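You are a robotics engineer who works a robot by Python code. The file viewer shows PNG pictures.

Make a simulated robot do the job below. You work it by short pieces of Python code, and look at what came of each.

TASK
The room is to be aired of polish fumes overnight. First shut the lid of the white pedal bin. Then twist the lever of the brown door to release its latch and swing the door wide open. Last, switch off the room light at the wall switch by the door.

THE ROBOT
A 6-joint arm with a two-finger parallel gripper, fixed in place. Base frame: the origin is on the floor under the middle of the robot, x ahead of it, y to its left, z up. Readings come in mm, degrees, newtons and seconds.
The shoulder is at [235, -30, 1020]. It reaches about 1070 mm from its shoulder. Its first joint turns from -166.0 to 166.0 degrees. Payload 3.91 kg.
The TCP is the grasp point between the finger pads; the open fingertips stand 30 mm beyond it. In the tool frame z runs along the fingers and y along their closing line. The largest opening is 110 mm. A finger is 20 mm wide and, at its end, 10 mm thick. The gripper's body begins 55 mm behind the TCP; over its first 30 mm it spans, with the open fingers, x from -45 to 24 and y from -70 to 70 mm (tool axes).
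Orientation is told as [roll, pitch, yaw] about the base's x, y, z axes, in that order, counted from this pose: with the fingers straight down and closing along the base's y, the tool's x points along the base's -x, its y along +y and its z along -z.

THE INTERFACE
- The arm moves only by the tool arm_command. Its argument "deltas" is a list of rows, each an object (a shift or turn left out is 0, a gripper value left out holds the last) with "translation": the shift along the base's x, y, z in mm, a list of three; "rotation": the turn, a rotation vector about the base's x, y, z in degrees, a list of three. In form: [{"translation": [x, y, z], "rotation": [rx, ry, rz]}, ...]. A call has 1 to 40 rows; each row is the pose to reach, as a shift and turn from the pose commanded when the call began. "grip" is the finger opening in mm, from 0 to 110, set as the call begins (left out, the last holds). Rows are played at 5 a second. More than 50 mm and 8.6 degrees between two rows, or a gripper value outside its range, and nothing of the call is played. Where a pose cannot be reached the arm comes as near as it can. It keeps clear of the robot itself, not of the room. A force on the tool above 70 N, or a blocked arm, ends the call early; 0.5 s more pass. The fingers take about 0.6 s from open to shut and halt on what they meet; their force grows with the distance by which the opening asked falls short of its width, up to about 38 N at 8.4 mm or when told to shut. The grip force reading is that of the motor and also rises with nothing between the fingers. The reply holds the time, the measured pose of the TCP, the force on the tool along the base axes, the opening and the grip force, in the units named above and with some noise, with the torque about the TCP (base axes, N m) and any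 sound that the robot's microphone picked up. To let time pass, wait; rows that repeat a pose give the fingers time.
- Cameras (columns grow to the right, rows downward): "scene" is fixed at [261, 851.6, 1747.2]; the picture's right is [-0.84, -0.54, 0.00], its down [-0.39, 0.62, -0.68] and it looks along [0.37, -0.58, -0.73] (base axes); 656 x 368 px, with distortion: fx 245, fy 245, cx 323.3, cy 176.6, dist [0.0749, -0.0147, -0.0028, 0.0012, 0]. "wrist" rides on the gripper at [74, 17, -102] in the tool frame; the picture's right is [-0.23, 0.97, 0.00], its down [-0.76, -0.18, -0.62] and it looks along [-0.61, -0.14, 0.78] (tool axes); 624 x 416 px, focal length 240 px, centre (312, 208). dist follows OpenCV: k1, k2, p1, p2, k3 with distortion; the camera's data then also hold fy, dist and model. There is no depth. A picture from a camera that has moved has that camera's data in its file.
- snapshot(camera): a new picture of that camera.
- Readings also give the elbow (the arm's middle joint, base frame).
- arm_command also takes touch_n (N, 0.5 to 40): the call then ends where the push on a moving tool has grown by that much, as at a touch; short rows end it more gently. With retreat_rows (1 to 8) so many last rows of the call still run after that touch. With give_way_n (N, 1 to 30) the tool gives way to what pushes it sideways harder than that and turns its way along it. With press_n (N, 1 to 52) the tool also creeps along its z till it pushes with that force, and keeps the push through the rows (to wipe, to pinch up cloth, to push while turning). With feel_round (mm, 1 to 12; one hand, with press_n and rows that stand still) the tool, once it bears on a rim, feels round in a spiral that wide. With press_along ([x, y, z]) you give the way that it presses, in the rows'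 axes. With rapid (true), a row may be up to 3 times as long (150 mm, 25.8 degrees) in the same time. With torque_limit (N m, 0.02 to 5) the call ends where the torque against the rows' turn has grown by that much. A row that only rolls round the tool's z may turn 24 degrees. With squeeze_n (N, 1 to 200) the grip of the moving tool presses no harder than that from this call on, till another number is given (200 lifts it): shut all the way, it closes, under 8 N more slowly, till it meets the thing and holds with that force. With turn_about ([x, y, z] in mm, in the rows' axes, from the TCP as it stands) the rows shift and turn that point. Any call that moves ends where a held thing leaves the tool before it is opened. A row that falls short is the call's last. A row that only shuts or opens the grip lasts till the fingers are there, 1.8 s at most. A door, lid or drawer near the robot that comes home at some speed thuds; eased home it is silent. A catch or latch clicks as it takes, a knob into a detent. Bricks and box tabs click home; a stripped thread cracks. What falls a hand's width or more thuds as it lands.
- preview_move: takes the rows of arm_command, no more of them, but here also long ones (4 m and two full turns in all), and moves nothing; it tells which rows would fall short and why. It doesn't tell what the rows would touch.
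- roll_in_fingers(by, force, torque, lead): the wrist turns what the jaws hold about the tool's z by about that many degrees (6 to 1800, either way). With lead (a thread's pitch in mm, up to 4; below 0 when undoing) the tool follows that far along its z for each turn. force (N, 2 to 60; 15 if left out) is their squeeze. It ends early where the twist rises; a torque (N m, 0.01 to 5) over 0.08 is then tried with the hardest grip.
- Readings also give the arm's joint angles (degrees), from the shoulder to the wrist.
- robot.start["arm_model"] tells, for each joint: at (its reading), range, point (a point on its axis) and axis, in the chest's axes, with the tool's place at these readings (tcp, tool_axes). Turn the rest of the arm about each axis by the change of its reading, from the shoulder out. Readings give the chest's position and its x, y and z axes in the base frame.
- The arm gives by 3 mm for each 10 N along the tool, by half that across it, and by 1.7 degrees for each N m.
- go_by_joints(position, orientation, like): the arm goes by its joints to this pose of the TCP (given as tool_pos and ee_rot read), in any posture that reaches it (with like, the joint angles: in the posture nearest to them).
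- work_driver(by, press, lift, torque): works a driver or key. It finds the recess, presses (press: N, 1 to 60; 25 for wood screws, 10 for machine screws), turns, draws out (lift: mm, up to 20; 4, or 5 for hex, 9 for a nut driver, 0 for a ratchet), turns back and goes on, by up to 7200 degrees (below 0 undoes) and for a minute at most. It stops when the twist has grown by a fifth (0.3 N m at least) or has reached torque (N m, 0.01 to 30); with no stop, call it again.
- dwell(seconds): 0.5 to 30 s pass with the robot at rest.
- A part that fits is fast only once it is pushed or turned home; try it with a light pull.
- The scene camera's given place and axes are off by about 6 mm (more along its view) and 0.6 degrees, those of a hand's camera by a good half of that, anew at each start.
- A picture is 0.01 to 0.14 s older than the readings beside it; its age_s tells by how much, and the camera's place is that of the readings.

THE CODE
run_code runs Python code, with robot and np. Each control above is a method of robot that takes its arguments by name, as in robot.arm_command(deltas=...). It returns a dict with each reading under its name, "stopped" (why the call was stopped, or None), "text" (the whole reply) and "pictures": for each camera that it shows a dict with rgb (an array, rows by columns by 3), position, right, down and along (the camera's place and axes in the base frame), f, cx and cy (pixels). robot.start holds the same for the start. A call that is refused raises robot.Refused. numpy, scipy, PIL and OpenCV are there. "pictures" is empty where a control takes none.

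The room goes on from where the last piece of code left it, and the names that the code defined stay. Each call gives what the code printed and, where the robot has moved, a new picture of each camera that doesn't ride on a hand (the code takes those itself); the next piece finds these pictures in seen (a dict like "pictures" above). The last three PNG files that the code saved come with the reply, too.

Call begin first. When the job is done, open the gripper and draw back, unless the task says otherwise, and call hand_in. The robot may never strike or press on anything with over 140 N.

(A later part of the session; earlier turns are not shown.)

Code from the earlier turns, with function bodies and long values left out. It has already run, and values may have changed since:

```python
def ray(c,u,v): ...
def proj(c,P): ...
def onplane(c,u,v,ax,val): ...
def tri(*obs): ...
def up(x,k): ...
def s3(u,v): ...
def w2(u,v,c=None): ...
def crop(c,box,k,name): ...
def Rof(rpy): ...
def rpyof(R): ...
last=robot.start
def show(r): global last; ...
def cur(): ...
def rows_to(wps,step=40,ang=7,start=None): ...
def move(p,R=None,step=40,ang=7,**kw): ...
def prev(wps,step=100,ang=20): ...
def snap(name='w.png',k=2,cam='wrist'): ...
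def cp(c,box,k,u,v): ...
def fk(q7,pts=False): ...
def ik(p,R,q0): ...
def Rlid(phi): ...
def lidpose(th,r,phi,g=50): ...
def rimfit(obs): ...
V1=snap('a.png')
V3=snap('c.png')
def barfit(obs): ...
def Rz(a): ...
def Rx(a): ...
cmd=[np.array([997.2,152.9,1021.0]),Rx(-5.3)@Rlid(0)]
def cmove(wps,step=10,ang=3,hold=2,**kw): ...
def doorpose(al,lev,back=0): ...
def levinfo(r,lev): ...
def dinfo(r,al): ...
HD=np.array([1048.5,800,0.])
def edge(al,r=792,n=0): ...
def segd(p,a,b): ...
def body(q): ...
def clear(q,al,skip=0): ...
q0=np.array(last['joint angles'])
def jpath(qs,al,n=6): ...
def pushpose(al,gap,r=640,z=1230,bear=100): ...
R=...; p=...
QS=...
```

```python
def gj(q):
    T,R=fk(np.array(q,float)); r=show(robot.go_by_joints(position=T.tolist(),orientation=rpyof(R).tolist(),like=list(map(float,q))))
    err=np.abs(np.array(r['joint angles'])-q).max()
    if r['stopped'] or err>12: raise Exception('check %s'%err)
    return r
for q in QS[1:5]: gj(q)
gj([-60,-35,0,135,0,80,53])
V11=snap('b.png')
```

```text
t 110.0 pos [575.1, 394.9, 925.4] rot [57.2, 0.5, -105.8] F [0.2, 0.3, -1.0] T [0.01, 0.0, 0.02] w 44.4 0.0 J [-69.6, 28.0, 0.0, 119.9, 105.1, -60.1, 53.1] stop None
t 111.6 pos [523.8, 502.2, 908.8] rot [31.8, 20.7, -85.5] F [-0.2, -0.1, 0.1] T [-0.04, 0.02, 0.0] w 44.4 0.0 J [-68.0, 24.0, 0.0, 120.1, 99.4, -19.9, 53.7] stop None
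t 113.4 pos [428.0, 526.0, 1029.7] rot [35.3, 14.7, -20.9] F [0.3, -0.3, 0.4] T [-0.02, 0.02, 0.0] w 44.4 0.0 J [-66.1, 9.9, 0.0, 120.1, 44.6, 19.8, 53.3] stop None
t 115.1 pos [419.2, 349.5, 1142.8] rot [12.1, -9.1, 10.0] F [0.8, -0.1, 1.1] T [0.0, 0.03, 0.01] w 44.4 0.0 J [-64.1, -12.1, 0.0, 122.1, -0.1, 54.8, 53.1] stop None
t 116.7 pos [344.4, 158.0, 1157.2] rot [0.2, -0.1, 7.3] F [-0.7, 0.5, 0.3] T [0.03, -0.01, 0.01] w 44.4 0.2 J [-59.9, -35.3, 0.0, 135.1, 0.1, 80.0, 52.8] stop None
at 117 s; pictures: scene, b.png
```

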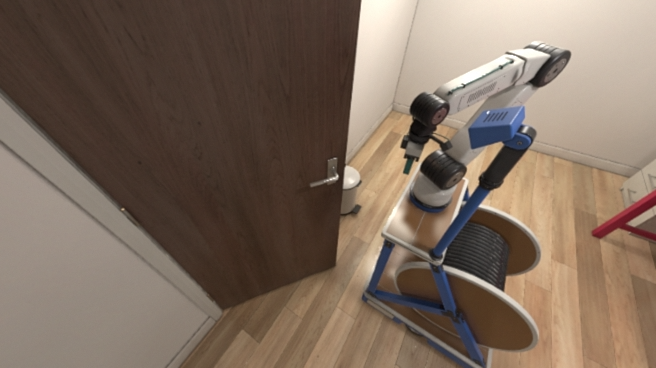

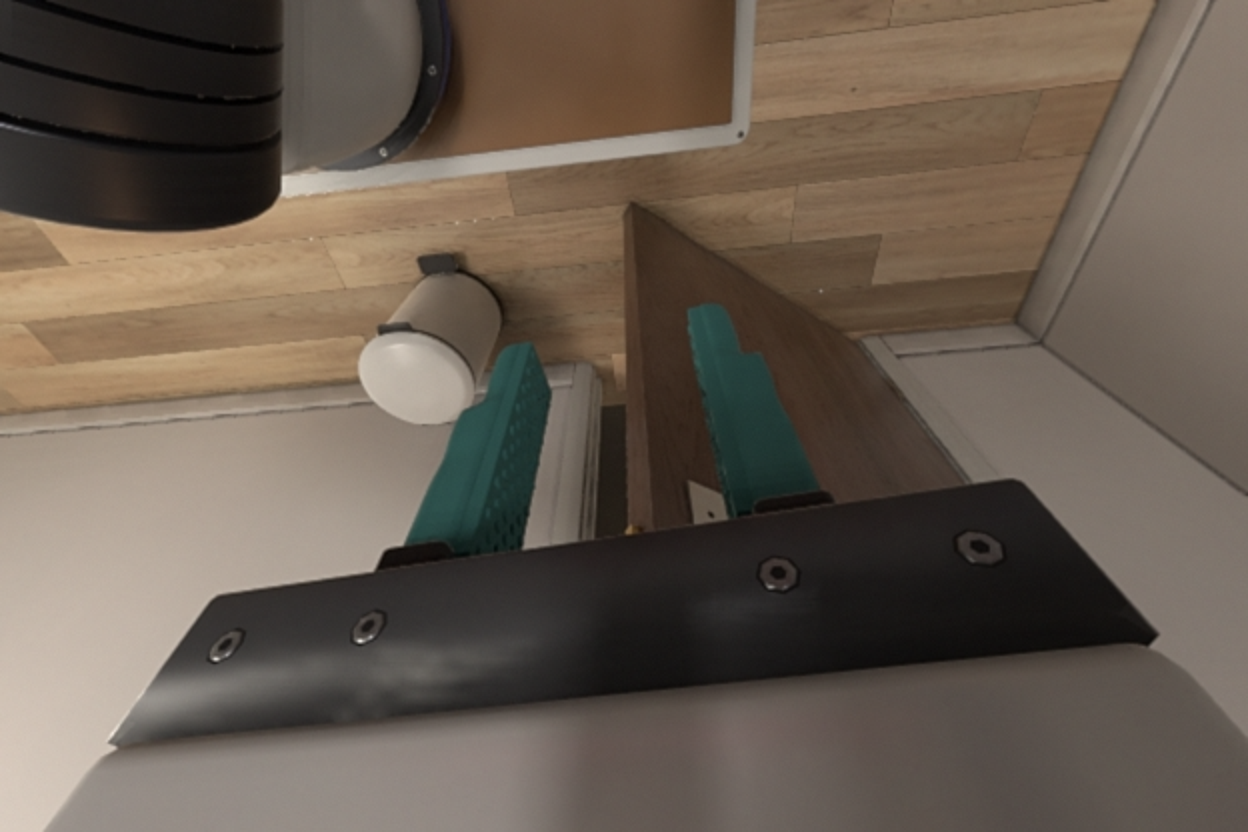

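```python
print('edge',onplane(*w2(631,202,V11),2,10),onplane(*w2(624,215,V11),2,10),'model',edge(36),'side wall',onplane(*w2(1017,320,V11),2,0),onplane(*w2(1155,2,V11),2,0))
gj([-35,-35,0,135,0,80,53]); gj([-10,-35,0,135,0,80,53]); gj([15,-35,0,135,0,80,53])
show(robot.arm_command(deltas=[{}]*3,grip=0,squeeze_n=15))
gj(QS[8]); V12=snap('a.png'); gj(QS[9])
V13=snap('b.png')
```

```text
edge [592.  150.7  10. ] [620.6 130.4  10. ] model [583.  159.3   0. ] side wall [1034.4 1232.8    0. ] [ 330.9 1225.1    0. ]
t 118.3 pos [412.3, 94.6, 1157.1] rot [0.3, 0.1, -17.9] F [0.5, -0.1, -0.2] T [0.03, -0.01, 0.02] w 44.4 0.1 J [-34.7, -35.2, 0.0, 135.2, 0.3, 79.8, 52.7] stop None
t 119.9 pos [449.2, 9.1, 1156.6] rot [0.1, -0.1, -43.1] F [0.2, -0.4, -0.6] T [-0.02, 0.04, -0.02] w 44.4 0.1 J [-10.1, -35.2, 0.0, 135.1, 0.0, 79.8, 53.1] stop None
t 121.6 pos [445.8, -87.0, 1156.7] rot [0.2, 0.2, -67.9] F [-0.1, -0.4, -0.5] T [0.01, 0.04, 0.0] w 44.4 0.0 J [15.3, -35.0, 0.0, 135.0, 0.2, 80.1, 52.7] stop None
t 124.5 pos [446.3, -87.1, 1156.6] rot [0.1, 0.2, -67.9] F [0.1, -0.4, 0.4] T [-0.01, -0.01, 0.02] w 0.1 29.4 J [15.3, -34.9, 0.0, 135.0, 0.2, 80.0, 52.7] stop None
   >> mean force: [0.08, -0.05, 0.01]
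   >> joints allow a turn about the tool's z of: [120.0, -220.0]
t 126.5 pos [641.6, -107.5, 1150.3] rot [-6.1, 18.6, -116.8] F [-0.3, 0.4, -0.5] T [0.03, 0.01, -0.03] w 0.1 29.5 J [20.0, -5.0, 0.0, 115.0, 19.8, 75.0, 89.9] stop None
t 128.1 pos [771.9, 8.1, 1147.9] rot [-60.6, 16.2, -174.5] F [1.1, -0.1, -0.6] T [0.0, 0.03, 0.01] w 0.1 29.6 J [15.0, 15.1, 0.0, 105.0, 60.1, 85.2, 129.8] stop None
at 128 s; pictures: scene, a.png, b.png
```

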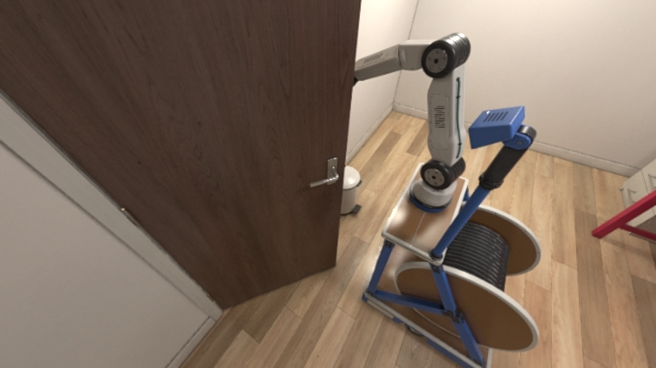

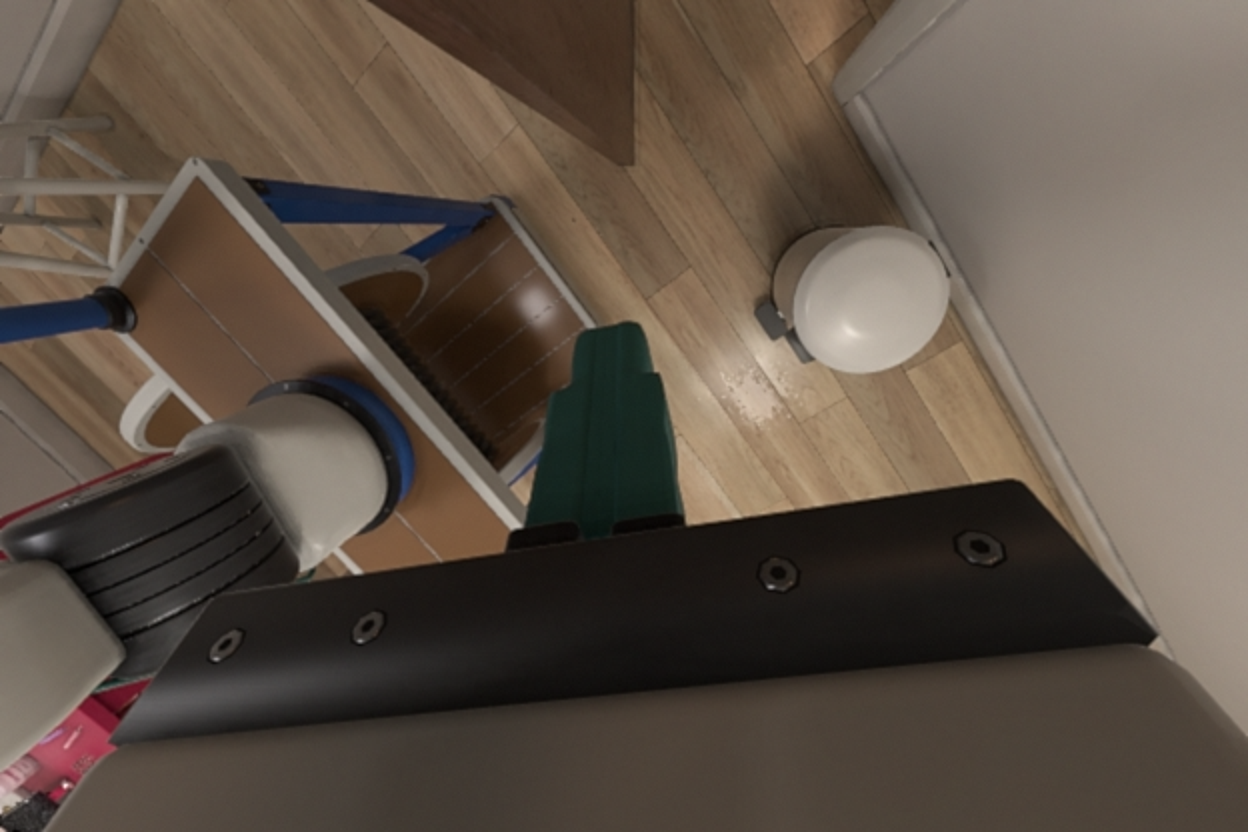

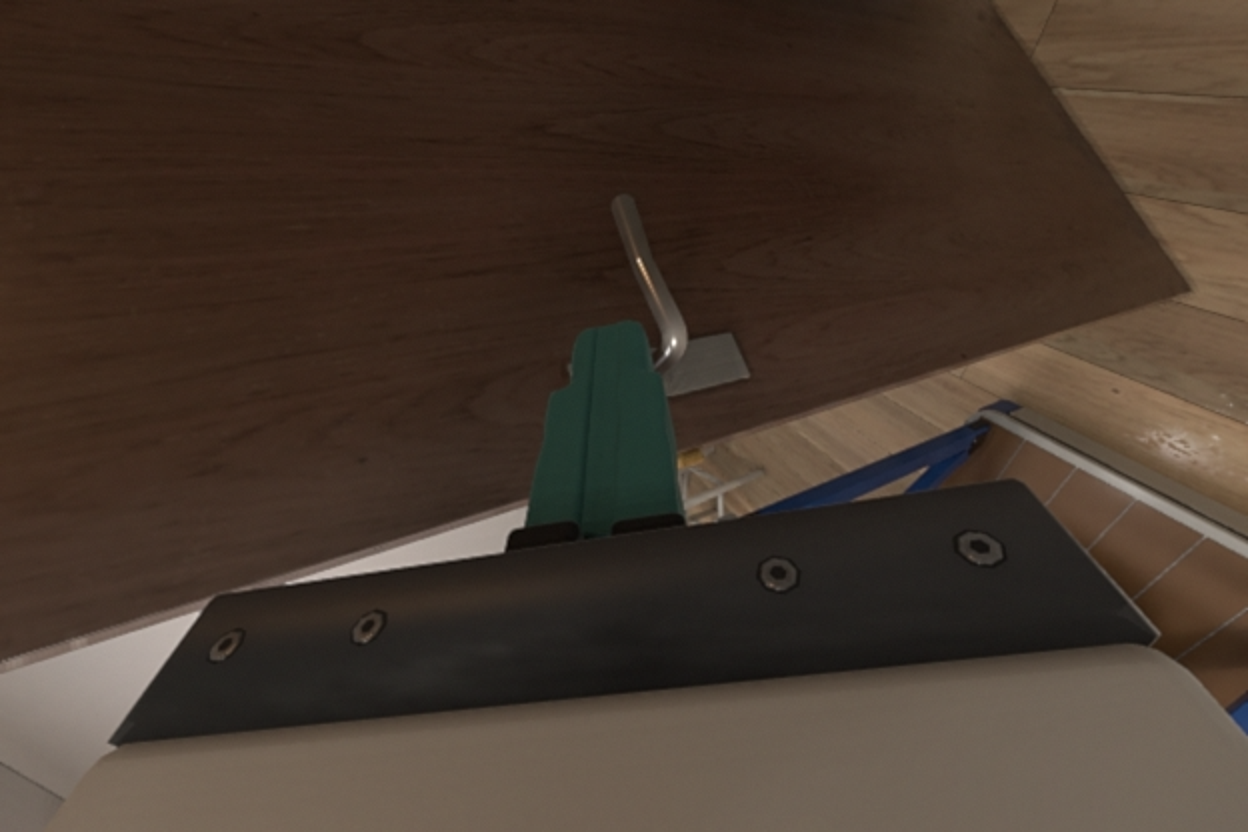

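```python
for uv in [(112,122),(100,222)]:
    P=onplane(*w2(*uv,V12),2,0); print('stool foot',P,np.linalg.norm((P-HD)[:2]))
P=onplane(*w2(765,470,V13),2,0); print(P,np.linalg.norm((P-HD)[:2]))
print('outer corner',onplane(*w2(1190,291,V13),2,10),onplane(*w2(995,5,V13),2,10))
gj(QS[10])
p,R=pushpose(36,40,r=620)
move(p,R,step=15,ang=3,touch_n=5)
cmd[0],cmd[1]=cur()
V14=snap('a.png')
for bear,z,r_ in [(100,1230,620),(105,1150,580),(110,1150,560)]:
  qq=last['joint angles']
  for a in (60,75,90,95):
    p,R=pushpose(a,0,r=r_,z=z,bear=bear); qq,e=ik(p,R,qq); print(a,p,qq,round(e,1),clear(qq,a,1))
```

```text
stool foot [-469.5 1140.1    0. ] 1555.668033151147
stool foot [-758.4 1038.9    0. ] 1822.6608871380697
[-364.   844.6    0. ] 1413.18336165017
outer corner [610.  139.7  10. ] [993.4 648.8  10. ]
t 129.2 pos [799.2, 122.0, 1220.7] rot [-87.8, -1.0, -174.8] F [-0.6, -0.1, 0.5] T [0.02, 0.02, -0.03] w 0.1 29.5 J [5.0, 20.8, 0.0, 99.1, 82.9, 97.8, 150.3] stop None
t 134.0 pos [755.6, 222.7, 1229.4] rot [-90.3, 0.6, -169.6] F [0.2, 0.5, 0.2] T [0.03, 0.0, 0.0] w 0.1 29.2 J [-5.2, 17.8, 0.0, 103.6, 87.7, 94.5, 148.1] stop None
   >> joints allow a turn about the tool's z of: [20.0, -320.0]
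60 [ 537.8  424.1 1230. ] [-36.7   1.1   0.  124.9 106.5  68.7 140.9] 0.0 (36, 114, 151)
75 [ 465.7  569.4 1230. ] [-56.2   8.    0.  116.6 120.6  53.6 135.1] 0.0 (40, 116, 91)
90 [ 433.7  728.5 1230. ] [-67.2  23.1   0.   95.5 126.6  42.5 134.9] 0.0 (39, 116, 36)
95 [ 432.4  782.7 1230. ] [-69.1  29.3   0.   85.7 125.3  39.  137.7] 0.0 (38, 116, 24)
60 [ 575.   444.6 1150. ] [-35.1  14.6   0.  120.6 104.6  76.  133. ] 0.0 (38, 39, 142)
75 [ 506.9  580.3 1150. ] [-51.7  19.4   0.  113.5 116.9  64.  130.8] 0.0 (40, 45, 93)
90 [ 476.3  729.  1150. ] [-62.3  31.4   0.   94.  122.2  53.2 133.6] 0.0 (38, 55, 55)
95 [ 474.8  779.7 1150. ] [-64.4  36.7   0.   84.9 121.4  49.7 136.6] 0.0 (36, 60, 56)
60 [ 594.8  455.4 1150. ] [-34.2  18.9   0.  114.3  99.9  79.7 136. ] 0.0 (39, 44, 145)
75 [ 528.7  586.3 1150. ] [-49.3  23.    0.  107.8 110.2  68.3 135.3] 0.0 (40, 57, 100)
90 [ 498.8  729.8 1150. ] [-59.5  34.3   0.   89.1 114.4  57.9 139.5] 0.0 (36, 73, 72)
95 [ 497.2  778.8 1150. ] [-61.6  39.5   0.   80.  113.6  54.7 142.9] 0.0 (34, 78, 77)
at 134 s; pictures: scene, a.png
```

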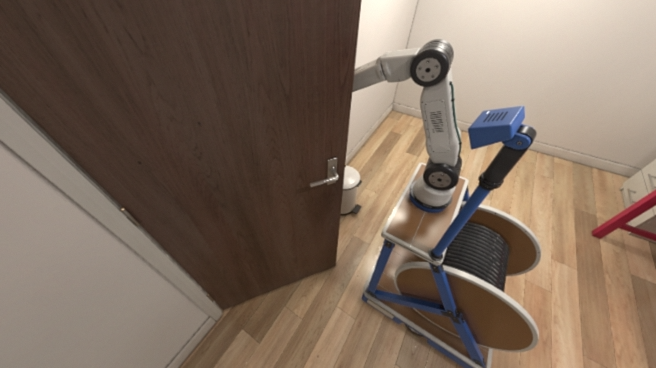

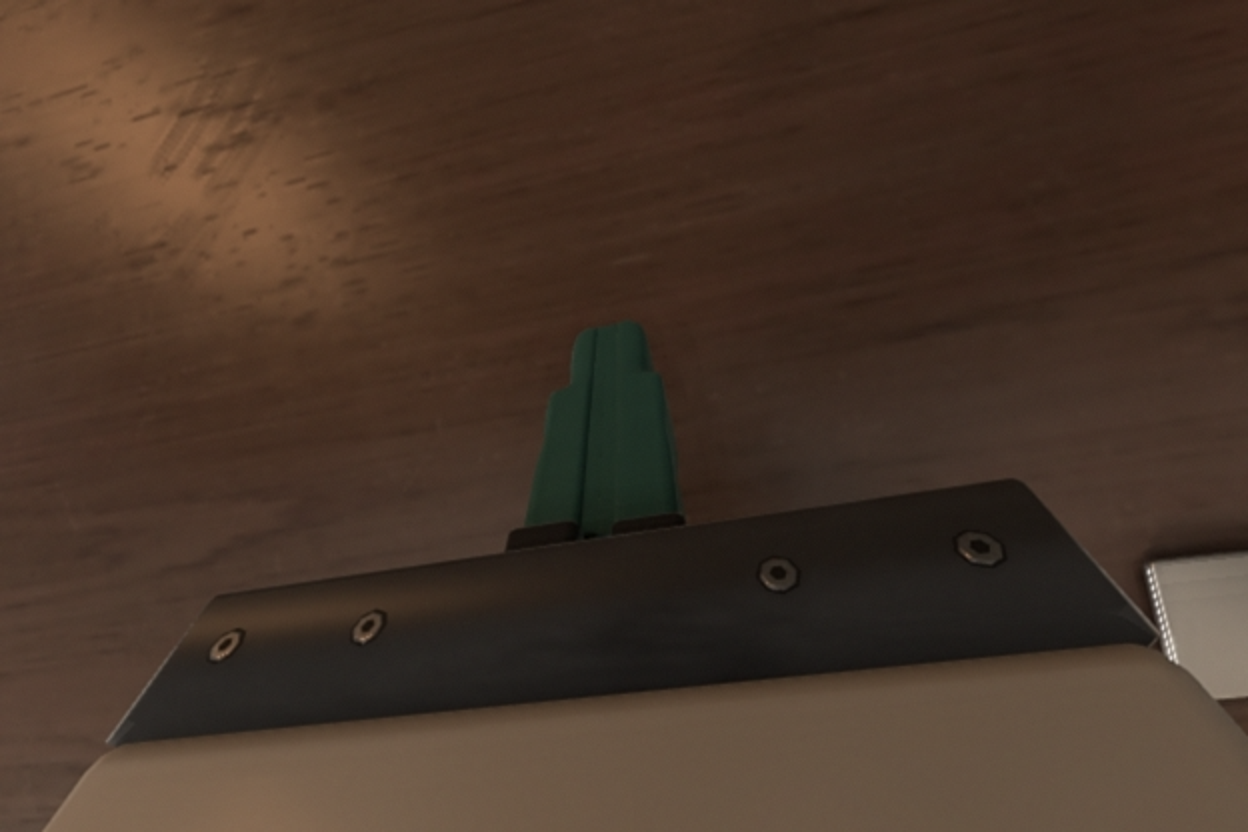

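```python
def pp(al,gap=3): return pushpose(al,gap,r=560,z=1180,bear=np.interp(al,[36,70],[104,110]))
r=cmove([pp(36,40)],step=15,touch_n=5,hold=0)
r=cmove([pp(36,3),pp(37),pp(38)],step=4,touch_n=15); dinfo(r,38)
a0=38
for al in (47,56,65):
    if r['stopped']: break
    r=cmove([pp(a) for a in np.arange(a0+1,al+.1,1)],step=14,touch_n=15); dinfo(r,al); a0=al
V15=snap('a.png')
```

```text
t 137.7 pos [791.8, 269.7, 1180.2] rot [-90.1, 0.0, -166.4] F [-0.5, -0.3, 0.1] T [-0.03, -0.04, 0.04] w 0.1 29.2 J [-9.3, 27.1, 0.0, 96.6, 87.8, 93.6, 146.3] stop None
   >> joints allow a turn about the tool's z of: [20.0, -310.0]
t 141.4 pos [747.0, 301.1, 1180.2] rot [-89.9, -0.3, -166.2] F [-0.2, 0.4, -1.1] T [-0.02, 0.01, -0.01] w 0.1 29.6 J [-13.2, 22.7, 0.0, 103.6, 89.7, 90.5, 144.0] stop None
   >> mean force: [0.13, 0.1, 0.41]
   >> joints allow a turn about the tool's z of: [20.0, -310.0]
    door 38 F normal/radial [-0.4  0.2 -1.1] elbow [432.0, 17.6, 1402.6]
t 145.5 pos [678.6, 354.8, 1179.8] rot [-90.0, -0.3, -164.3] F [0.1, 0.3, 0.8] T [0.01, 0.01, 0.0] w 0.1 29.6 J [-20.6, 17.9, 0.0, 110.8, 93.1, 86.2, 141.5] stop None
   >> mean force: [-0.56, -0.14, -0.09]
   >> joints allow a turn about the tool's z of: [30.0, -310.0]
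    door 47 F normal/radial [-0.2  0.3  0.8] elbow [394.3, 30.8, 1416.0]
t 149.6 pos [619.0, 419.7, 1181.9] rot [-90.1, -0.3, -162.7] F [-0.5, 0.4, 0.3] T [0.0, 0.0, -0.02] w 0.1 29.7 J [-29.8, 15.4, 0.0, 114.4, 98.2, 80.5, 139.8] stop None
   >> mean force: [-0.13, -0.14, -0.2]
   >> joints allow a turn about the tool's z of: [30.0, -310.0]
    door 56 F normal/radial [-0.6 -0.2  0.3] elbow [369.2, 46.3, 1427.1]
t 153.7 pos [570.2, 493.1, 1180.4] rot [-90.1, -0.4, -161.3] F [0.0, 0.6, 0.4] T [-0.03, -0.01, 0.05] w 0.1 29.1 J [-39.4, 16.3, 0.0, 113.2, 103.5, 74.3, 139.0] stop None
   >> mean force: [-0.23, 0.19, 0.14]
   >> joints allow a turn about the tool's z of: [30.0, -310.0]
    door 65 F normal/radial [-0.5  0.3  0.4] elbow [359.7, 71.9, 1420.6]
at 154 s; pictures: scene, a.png
```

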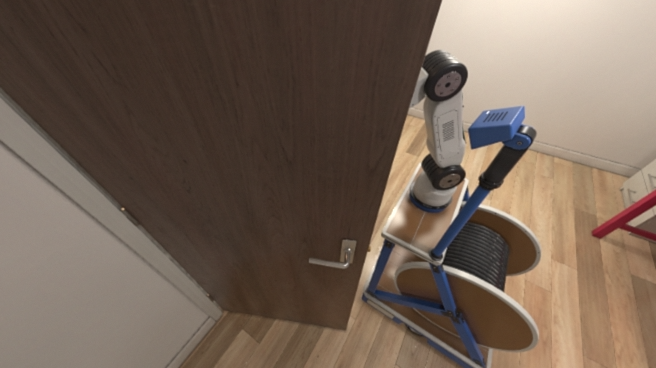

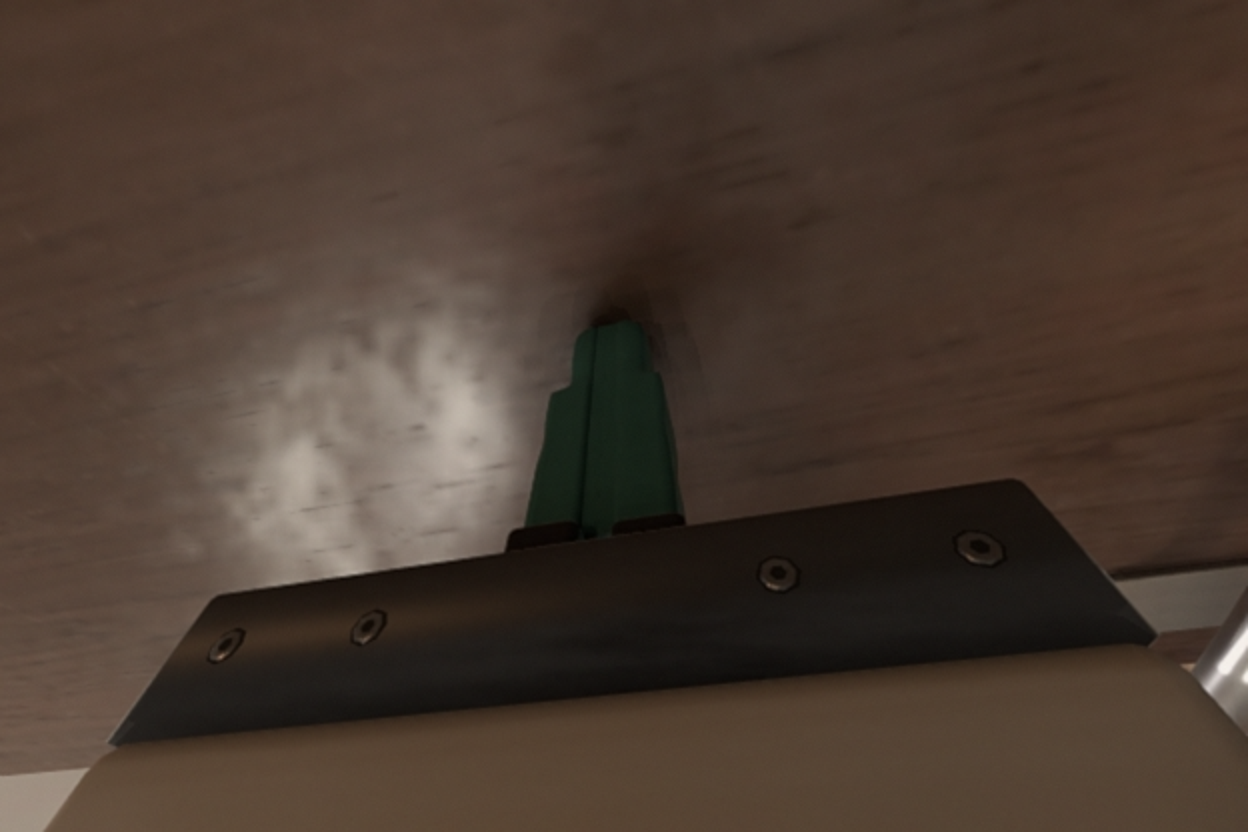

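```python
print('edge',onplane(seen['scene'],346,330,2,10),edge(65))
a0=65
for al,st in ((74,14),(82,14),(86,5),(88,3)):
    if r['stopped']: break
    r=cmove([pp(a) for a in np.arange(a0+1,al+.1,1)],step=st,touch_n=10); dinfo(r,al); a0=al
V15=snap('a.png')
```

```text
edge [336.5 478.3  10. ] [330.7 465.3   0. ]
t 157.8 pos [532.4, 574.2, 1181.1] rot [-90.0, -0.4, -160.2] F [0.3, 0.8, 0.1] T [-0.03, 0.03, 0.01] w 0.1 29.7 J [-48.2, 19.9, 0.0, 107.7, 108.2, 67.9, 139.3] stop None
   >> mean force: [-0.19, 0.16, -0.31]
   >> joints allow a turn about the tool's z of: [30.0, -310.0]
    door 74 F normal/radial [-0.7  0.5  0.1] elbow [357.9, 107.9, 1409.6]
t 161.6 pos [509.6, 648.1, 1180.3] rot [-90.0, -0.4, -160.2] F [-0.1, -0.3, -0.5] T [0.0, -0.03, 0.0] w 0.1 29.9 J [-54.6, 24.9, 0.0, 100.0, 111.7, 62.1, 140.0] stop None
   >> mean force: [-0.2, -0.05, 0.23]
   >> joints allow a turn about the tool's z of: [30.0, -310.0]
    door 82 F normal/radial [ 0.3 -0.1 -0.5] elbow [364.6, 148.5, 1394.6]
t 163.9 pos [503.1, 685.9, 1180.3] rot [-90.0, -0.4, -160.2] F [-0.1, 0.9, -0.3] T [0.0, -0.03, -0.01] w 0.1 29.4 J [-57.2, 28.2, 0.0, 94.9, 112.6, 59.4, 141.1] stop None
   >> mean force: [-0.39, 0.03, 0.32]
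   >> joints allow a turn about the tool's z of: [30.0, -310.0]
    door 86 F normal/radial [-0.9 -0.  -0.3] elbow [362.9, 169.4, 1381.4]
t 166.0 pos [498.7, 705.9, 1178.9] rot [-90.0, -0.4, -160.2] F [-0.2, 0.5, -0.4] T [-0.02, 0.01, 0.0] w 0.1 29.4 J [-58.4, 29.9, 0.0, 91.9, 112.8, 58.0, 141.9] stop None
   >> mean force: [0.21, -0.26, 0.41]
   >> joints allow a turn about the tool's z of: [30.0, -310.0]
    door 88 F normal/radial [-0.5 -0.2 -0.4] elbow [367.3, 183.6, 1369.1]
at 166 s; pictures: scene, a.png
```

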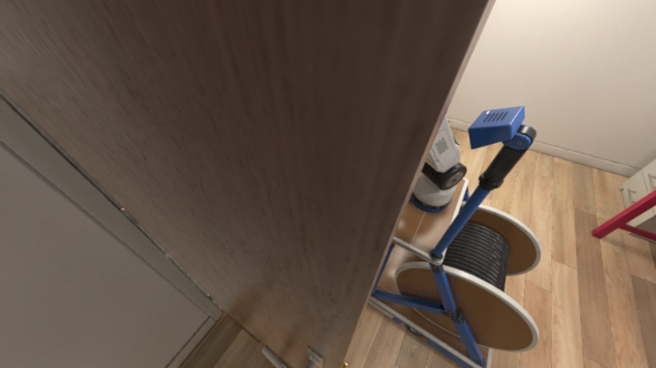

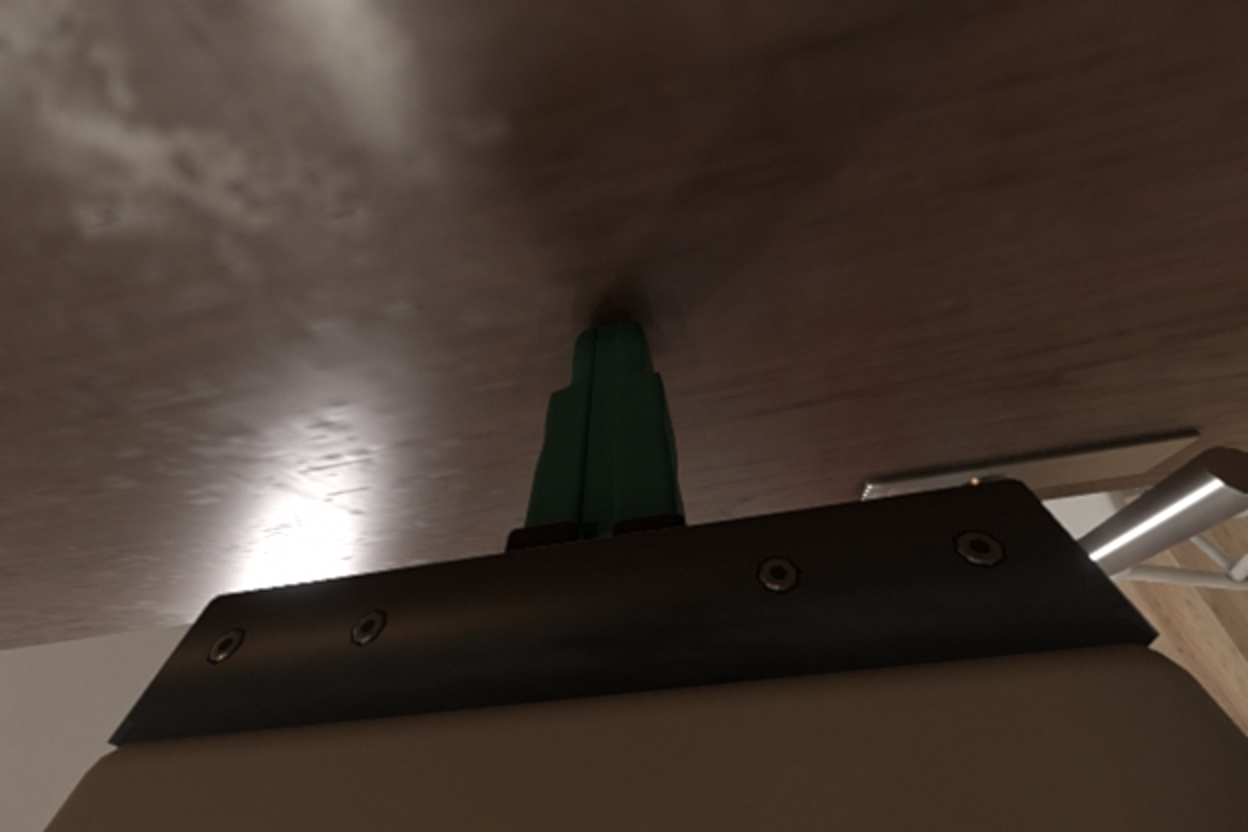

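```python
r=cmove([pp(a) for a in (89,90,91)],step=3,touch_n=6); dinfo(r,91)
p,R=cur()
r=cmove([(p+[25,-70,0],R),(np.array([640,400,1180.]),R)],step=25,hold=0)
D1=snap('a.png')
show(robot.dwell(seconds=4))
D2=snap('b.png')
print(np.abs(D1['rgb'].astype(float)-D2['rgb']).mean())
```

```text
t 169.2 pos [497.8, 736.0, 1179.3] rot [-90.0, -0.4, -160.2] F [0.3, -0.6, 0.2] T [-0.01, -0.01, 0.0] w 0.1 29.7 J [-59.9, 32.9, 0.0, 86.9, 112.8, 56.0, 143.5] stop None
   >> mean force: [0.17, -0.09, 0.11]
   >> joints allow a turn about the tool's z of: [30.0, -310.0]
    door 91 F normal/radial [0.6 0.3 0.2] elbow [370.8, 201.6, 1356.4]
t 172.8 pos [639.4, 398.8, 1180.2] rot [-89.9, -0.9, -160.3] F [0.4, -0.4, 0.2] T [-0.01, -0.01, 0.04] w 0.1 29.6 J [-26.3, 17.5, 0.0, 111.5, 94.1, 84.8, 141.7] stop None
   >> joints allow a turn about the tool's z of: [30.0, -310.0]
t 176.8 pos [639.3, 399.1, 1180.1] rot [-89.9, -0.9, -160.3] F [0.7, 0.8, 0.1] T [0.01, 0.0, 0.01] w 0.1 29.3 J [-26.4, 17.5, 0.0, 111.5, 94.2, 84.7, 141.7] stop None
   >> mean force: [0.04, -0.07, 0.01]
4.729357998438528
at 177 s; pictures: scene, a.png, b.png
```

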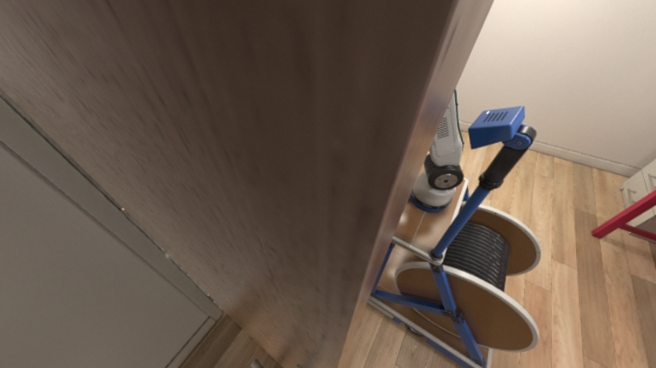

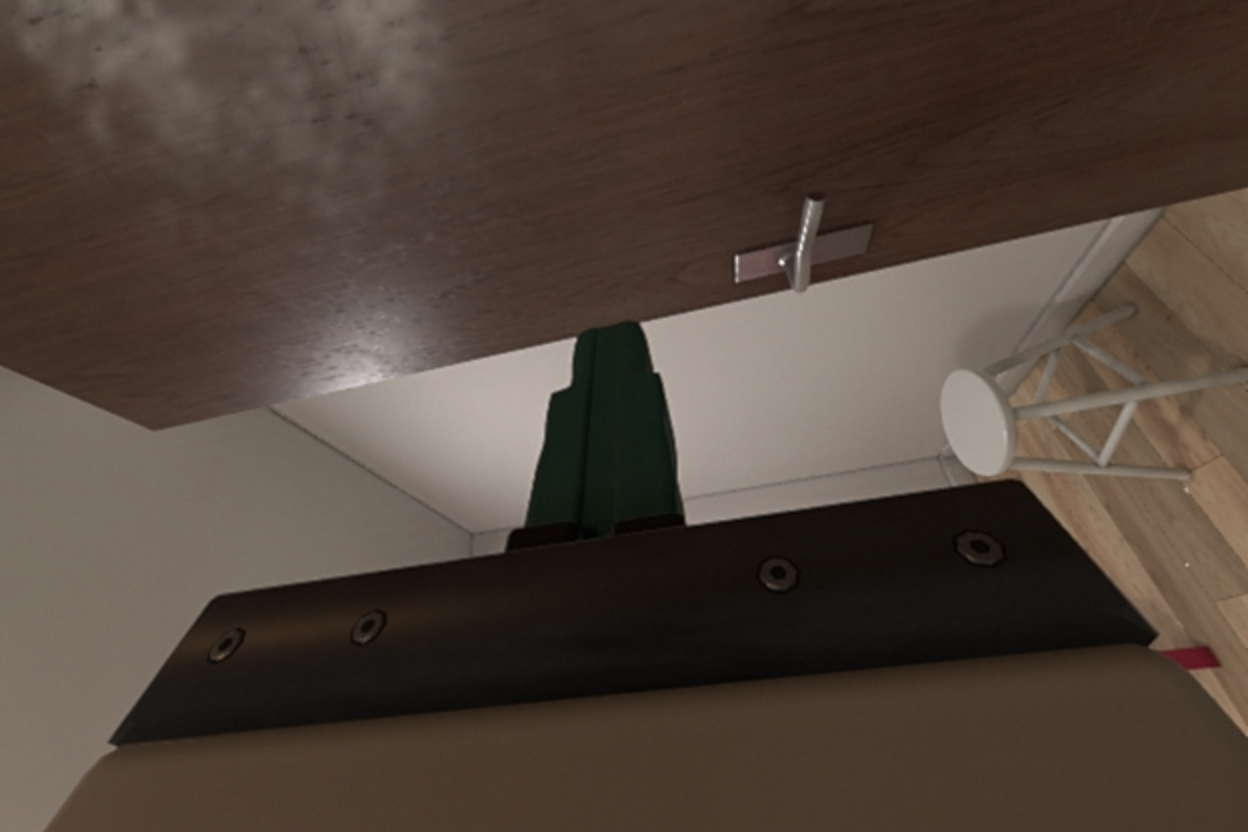

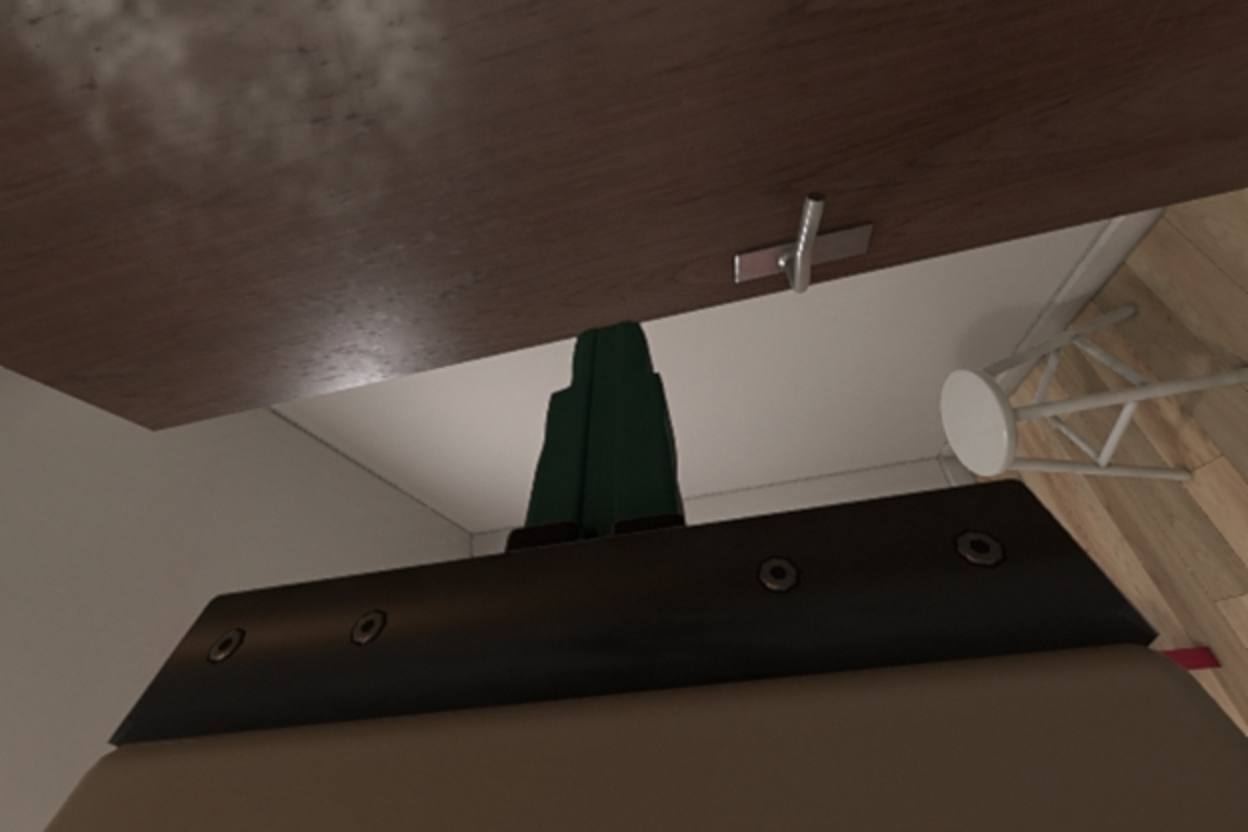

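```python
RS=Rof([0,-60,0])
def swpose(x,z=1163,y=-253.5): return np.array([x,y,z])-RS@np.array([-10,0,30.]),RS
qq=[21,15,0,95,50,25,-60]
for x in (830,900,1000,1030):
    qq,e=ik(*swpose(x),qq); print(x,qq,round(e,1))
qb,e=ik(*swpose(830),[21,0,0,110,50,25,-60])
qa=np.array(last['joint angles']); qm=np.array([0,0,0,110,60,65,40.])
jpath([qa,qm,qb],91)
print(max(body(qa+(qm-qa)*t)[:,0].max() for t in np.linspace(0,1,8)),max(body(qm+(qb-qm)*t)[:,0].max() for t in np.linspace(0,1,8)))
gj(qm);gj(qb)
X1=snap('a.png')
move(*swpose(950),step=20)
X2=snap('b.png')
```

```text
830 [ 30.    1.5   0.  118.2  81.7  26.  -96.9] 0.0
900 [ 26.1   9.2   0.  108.9  78.9  22.8 -91.8] 0.0
1000 [ 21.9  20.6   0.   93.3  67.8  20.4 -77.8] 0.0
1030 [ 20.9  24.2   0.   87.9  62.8  20.3 -72.1] 0.0
[  0.   0.   0. 110.  60.  65.  40.] tcp [ 744.1  130.9 1225. ] z [ 2.  8. -6.] elbow [ 276.2  -29.9 1450.1] min clear [338 365 165]
[ 30.    1.5   0.  118.2  81.7  26.  -96.9] tcp [ 799.  -253.5 1169.3] z [ 9. -0. -5.] elbow [ 280.4  -56.2 1448.8] min clear [605 651 189]
773.4977700929862 833.6628136049002
t 179.4 pos [744.6, 130.1, 1224.1] rot [44.1, 37.5, -49.1] F [-0.5, 1.1, -0.1] T [0.01, -0.01, 0.02] w 0.1 29.9 J [0.1, 0.0, 0.0, 110.0, 60.1, 65.2, 39.9] stop None
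t 182.9 pos [799.1, -254.1, 1168.5] rot [-0.3, -60.3, 0.3] F [0.8, 0.7, 0.5] T [-0.01, -0.03, -0.01] w 0.1 29.5 J [30.1, 1.5, 0.0, 118.4, 82.5, 26.0, -97.8] stop None
t 184.6 pos [920.3, -251.8, 1168.1] rot [0.7, -59.7, -0.6] F [0.5, -1.2, -1.1] T [0.01, -0.02, 0.0] w 0.1 29.5 J [23.7, 14.7, 0.0, 101.5, 73.7, 21.4, -84.8] stop None
   >> joints allow a turn about the tool's z of: [260.0, -90.0]
at 185 s; pictures: scene, a.png, b.png
```

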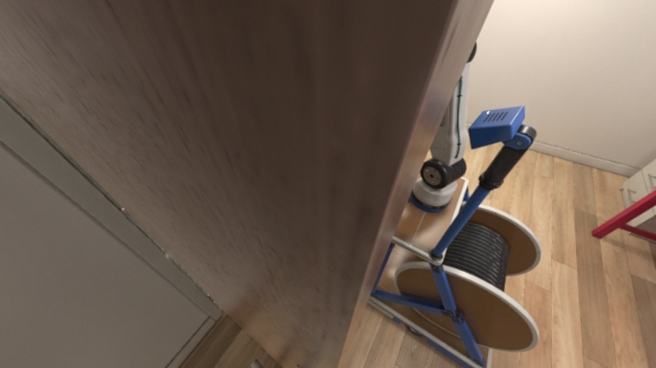

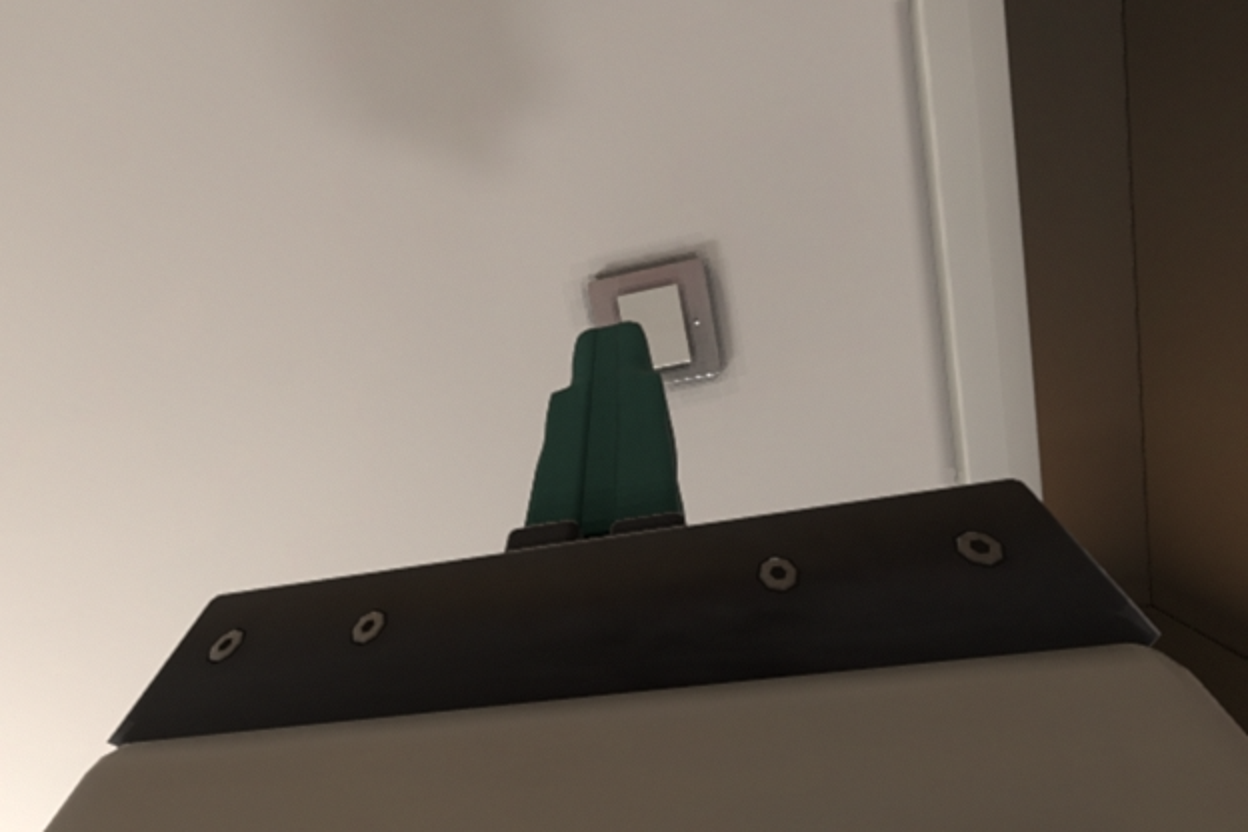

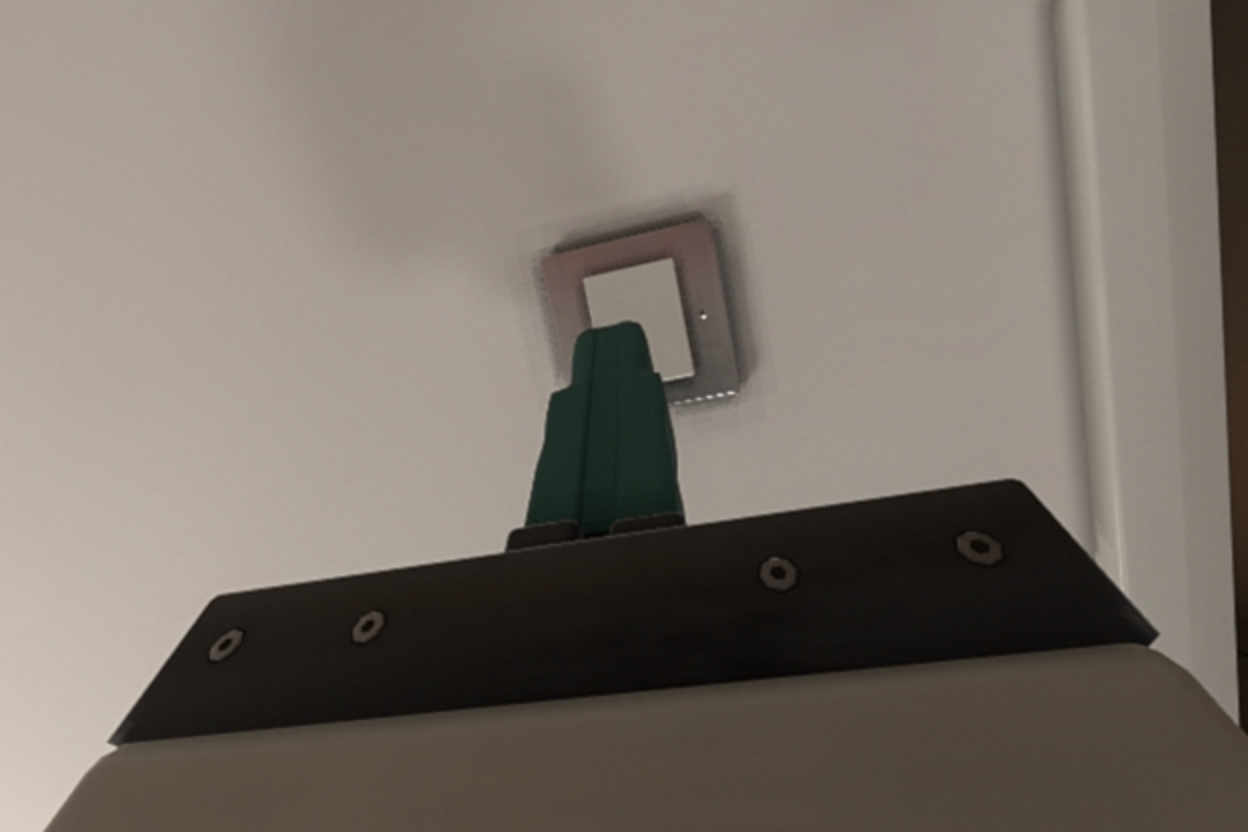

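```python
print('top +y',tri(w2(752,499,V1),w2(73,718,V3),w2(690,362,X1),w2(694,376,X2)))
print('bot +y',tri(w2(738,430,V1),w2(89,640,V3),w2(676,284,X1),w2(672,258,X2)))
print('bot -y',tri(w2(684,437,V1),w2(46,645,V3),w2(617,296,X1),w2(583,278,X2)))
print(onplane(*w2(694,376,X2),0,1022),onplane(*w2(583,278,X2),0,1028))
move(*swpose(1005,1164),step=10,touch_n=3)
cmd[0],cmd[1]=cur()
X3=snap('a.png')
r=cmove([swpose(1033,1164)],step=1.5,touch_n=8,hold=0)
X4=snap('b.png')
```

```text
top +y (array([1022.1, -232.4, 1174. ]), array([2.1, 0.8, 0.5, 0.9]))
bot +y (array([1028.1, -232.4, 1118.5]), array([2.3, 0.3, 1.1, 1. ]))
bot -y (array([1028.1, -275.6, 1117.6]), array([1.5, 0.4, 0.8, 0.5]))
[1022.  -232.9 1173.3] [1028.  -276.1 1117.3]
t 187.1 pos [972.2, -254.2, 1171.5] rot [-0.1, -59.9, 0.1] F [0.2, 0.2, -0.9] T [0.02, -0.03, 0.01] w 0.1 29.3 J [21.8, 20.8, 0.0, 92.6, 66.5, 20.5, -76.6] stop None
   >> joints allow a turn about the tool's z of: [250.0, -90.0]
t 191.3 pos [1002.1, -255.4, 1170.2] rot [-0.1, -59.9, 0.2] F [-0.3, -0.2, 0.1] T [0.01, 0.02, 0.01] w 0.1 29.1 J [20.8, 24.5, 0.0, 87.2, 61.7, 20.5, -71.0] stop None
   >> joints allow a turn about the tool's z of: [240.0, -100.0]
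   >> heard: click
at 191 s; pictures: scene, a.png, b.png
```

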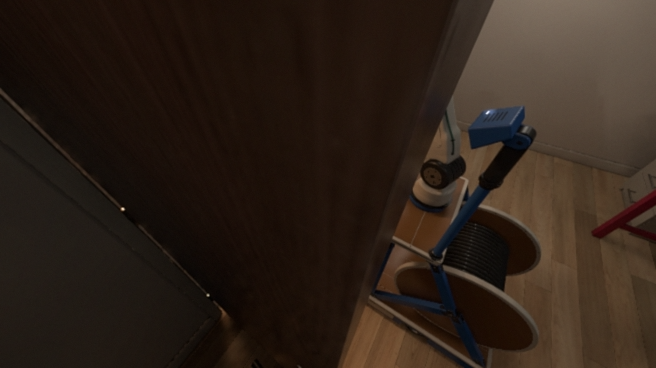

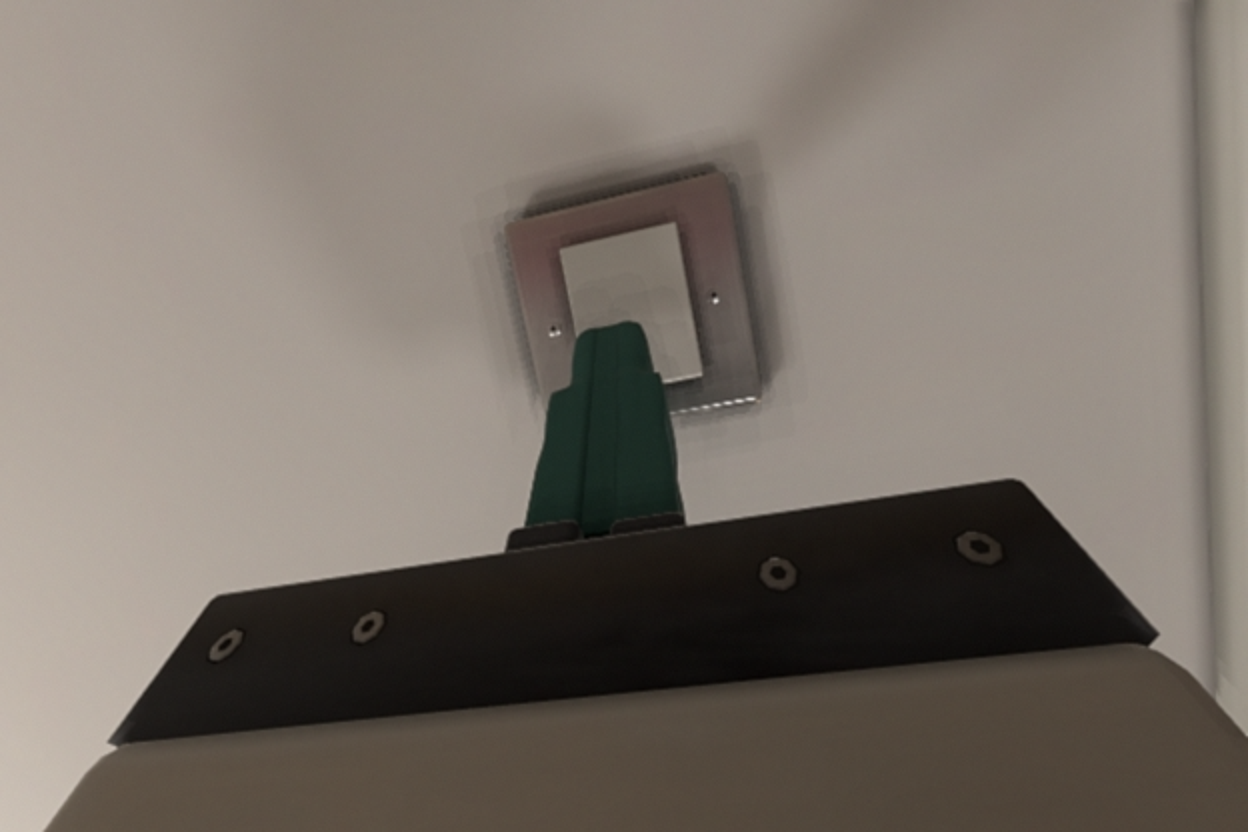

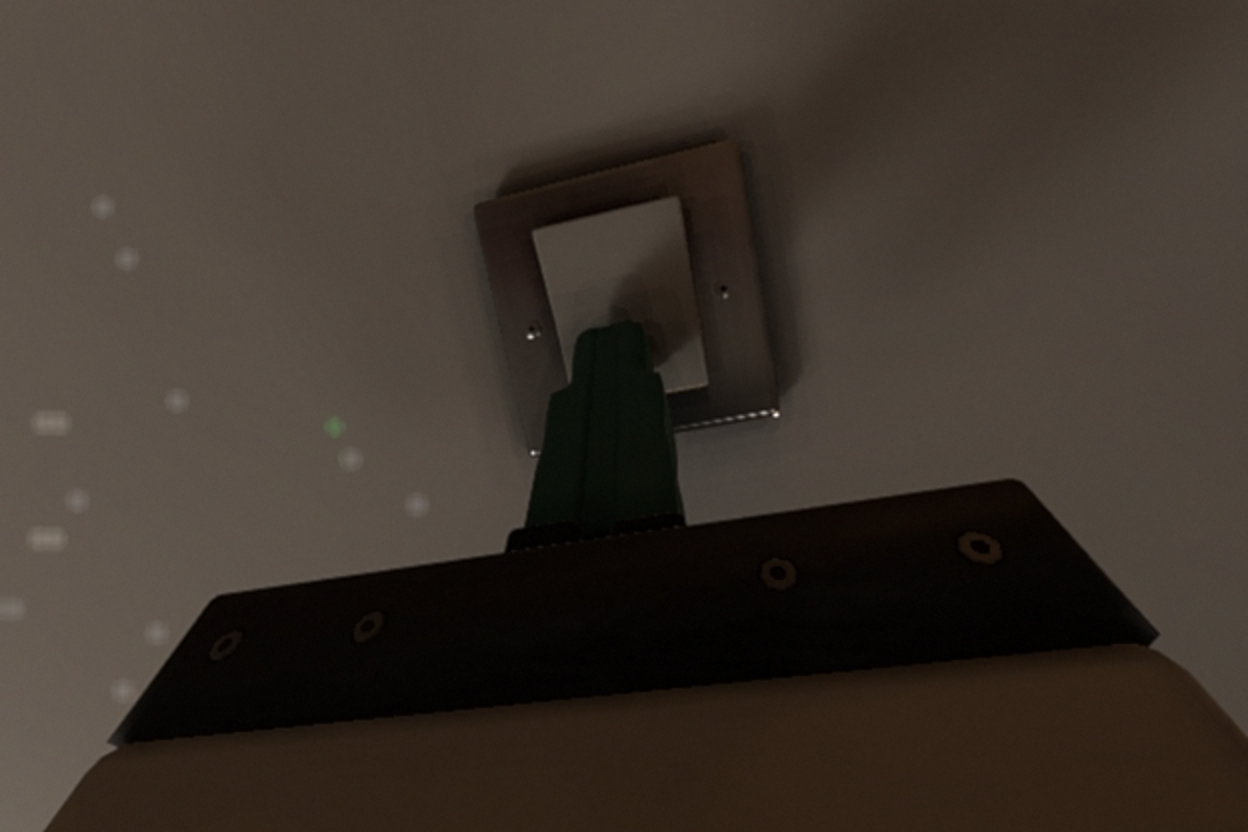

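```python
p,R=cur()
move(p+[-150,0,10],R,step=20)
X5=snap('a.png')
move((600,-250,1300),Rof([0,0,0]),step=25,ang=4,grip=110,squeeze_n=200)
show(robot.dwell(seconds=3))
X6=snap('b.png')
print('bin now',onplane(*w2(619,352),2,600), proj(X6,[[827,-352,365],[683,-353,355]])*2)
```

```text
t 193.4 pos [852.4, -253.9, 1180.7] rot [-0.1, -60.1, 0.1] F [0.3, -0.2, -0.2] T [0.0, 0.04, 0.01] w 0.1 29.6 J [27.0, 6.7, 0.0, 110.2, 76.5, 23.8, -89.6] stop None
   >> joints allow a turn about the tool's z of: [260.0, -80.0]
t 197.1 pos [597.5, -252.0, 1301.6] rot [0.0, -0.2, 0.0] F [-0.1, -0.6, 0.2] T [0.02, 0.03, -0.03] w 110.1 0.0 J [31.5, -6.0, 0.0, 94.3, 0.2, 91.6, -31.5] stop None
   >> joints allow a turn about the tool's z of: [200.0, -140.0]
t 200.1 pos [597.7, -252.0, 1301.4] rot [0.0, -0.1, 0.0] F [-0.3, 0.2, 0.1] T [-0.03, 0.01, -0.02] w 110.1 0.0 J [31.5, -5.9, 0.0, 94.3, 0.2, 91.6, -31.5] stop None
   >> mean force: [-0.04, -0.04, -0.06]
bin now [ 979.9 -357.5  600. ] [[601.6 228. ]
 [582.3 152.4]]
at 200 s; pictures: scene, a.png, b.png
```

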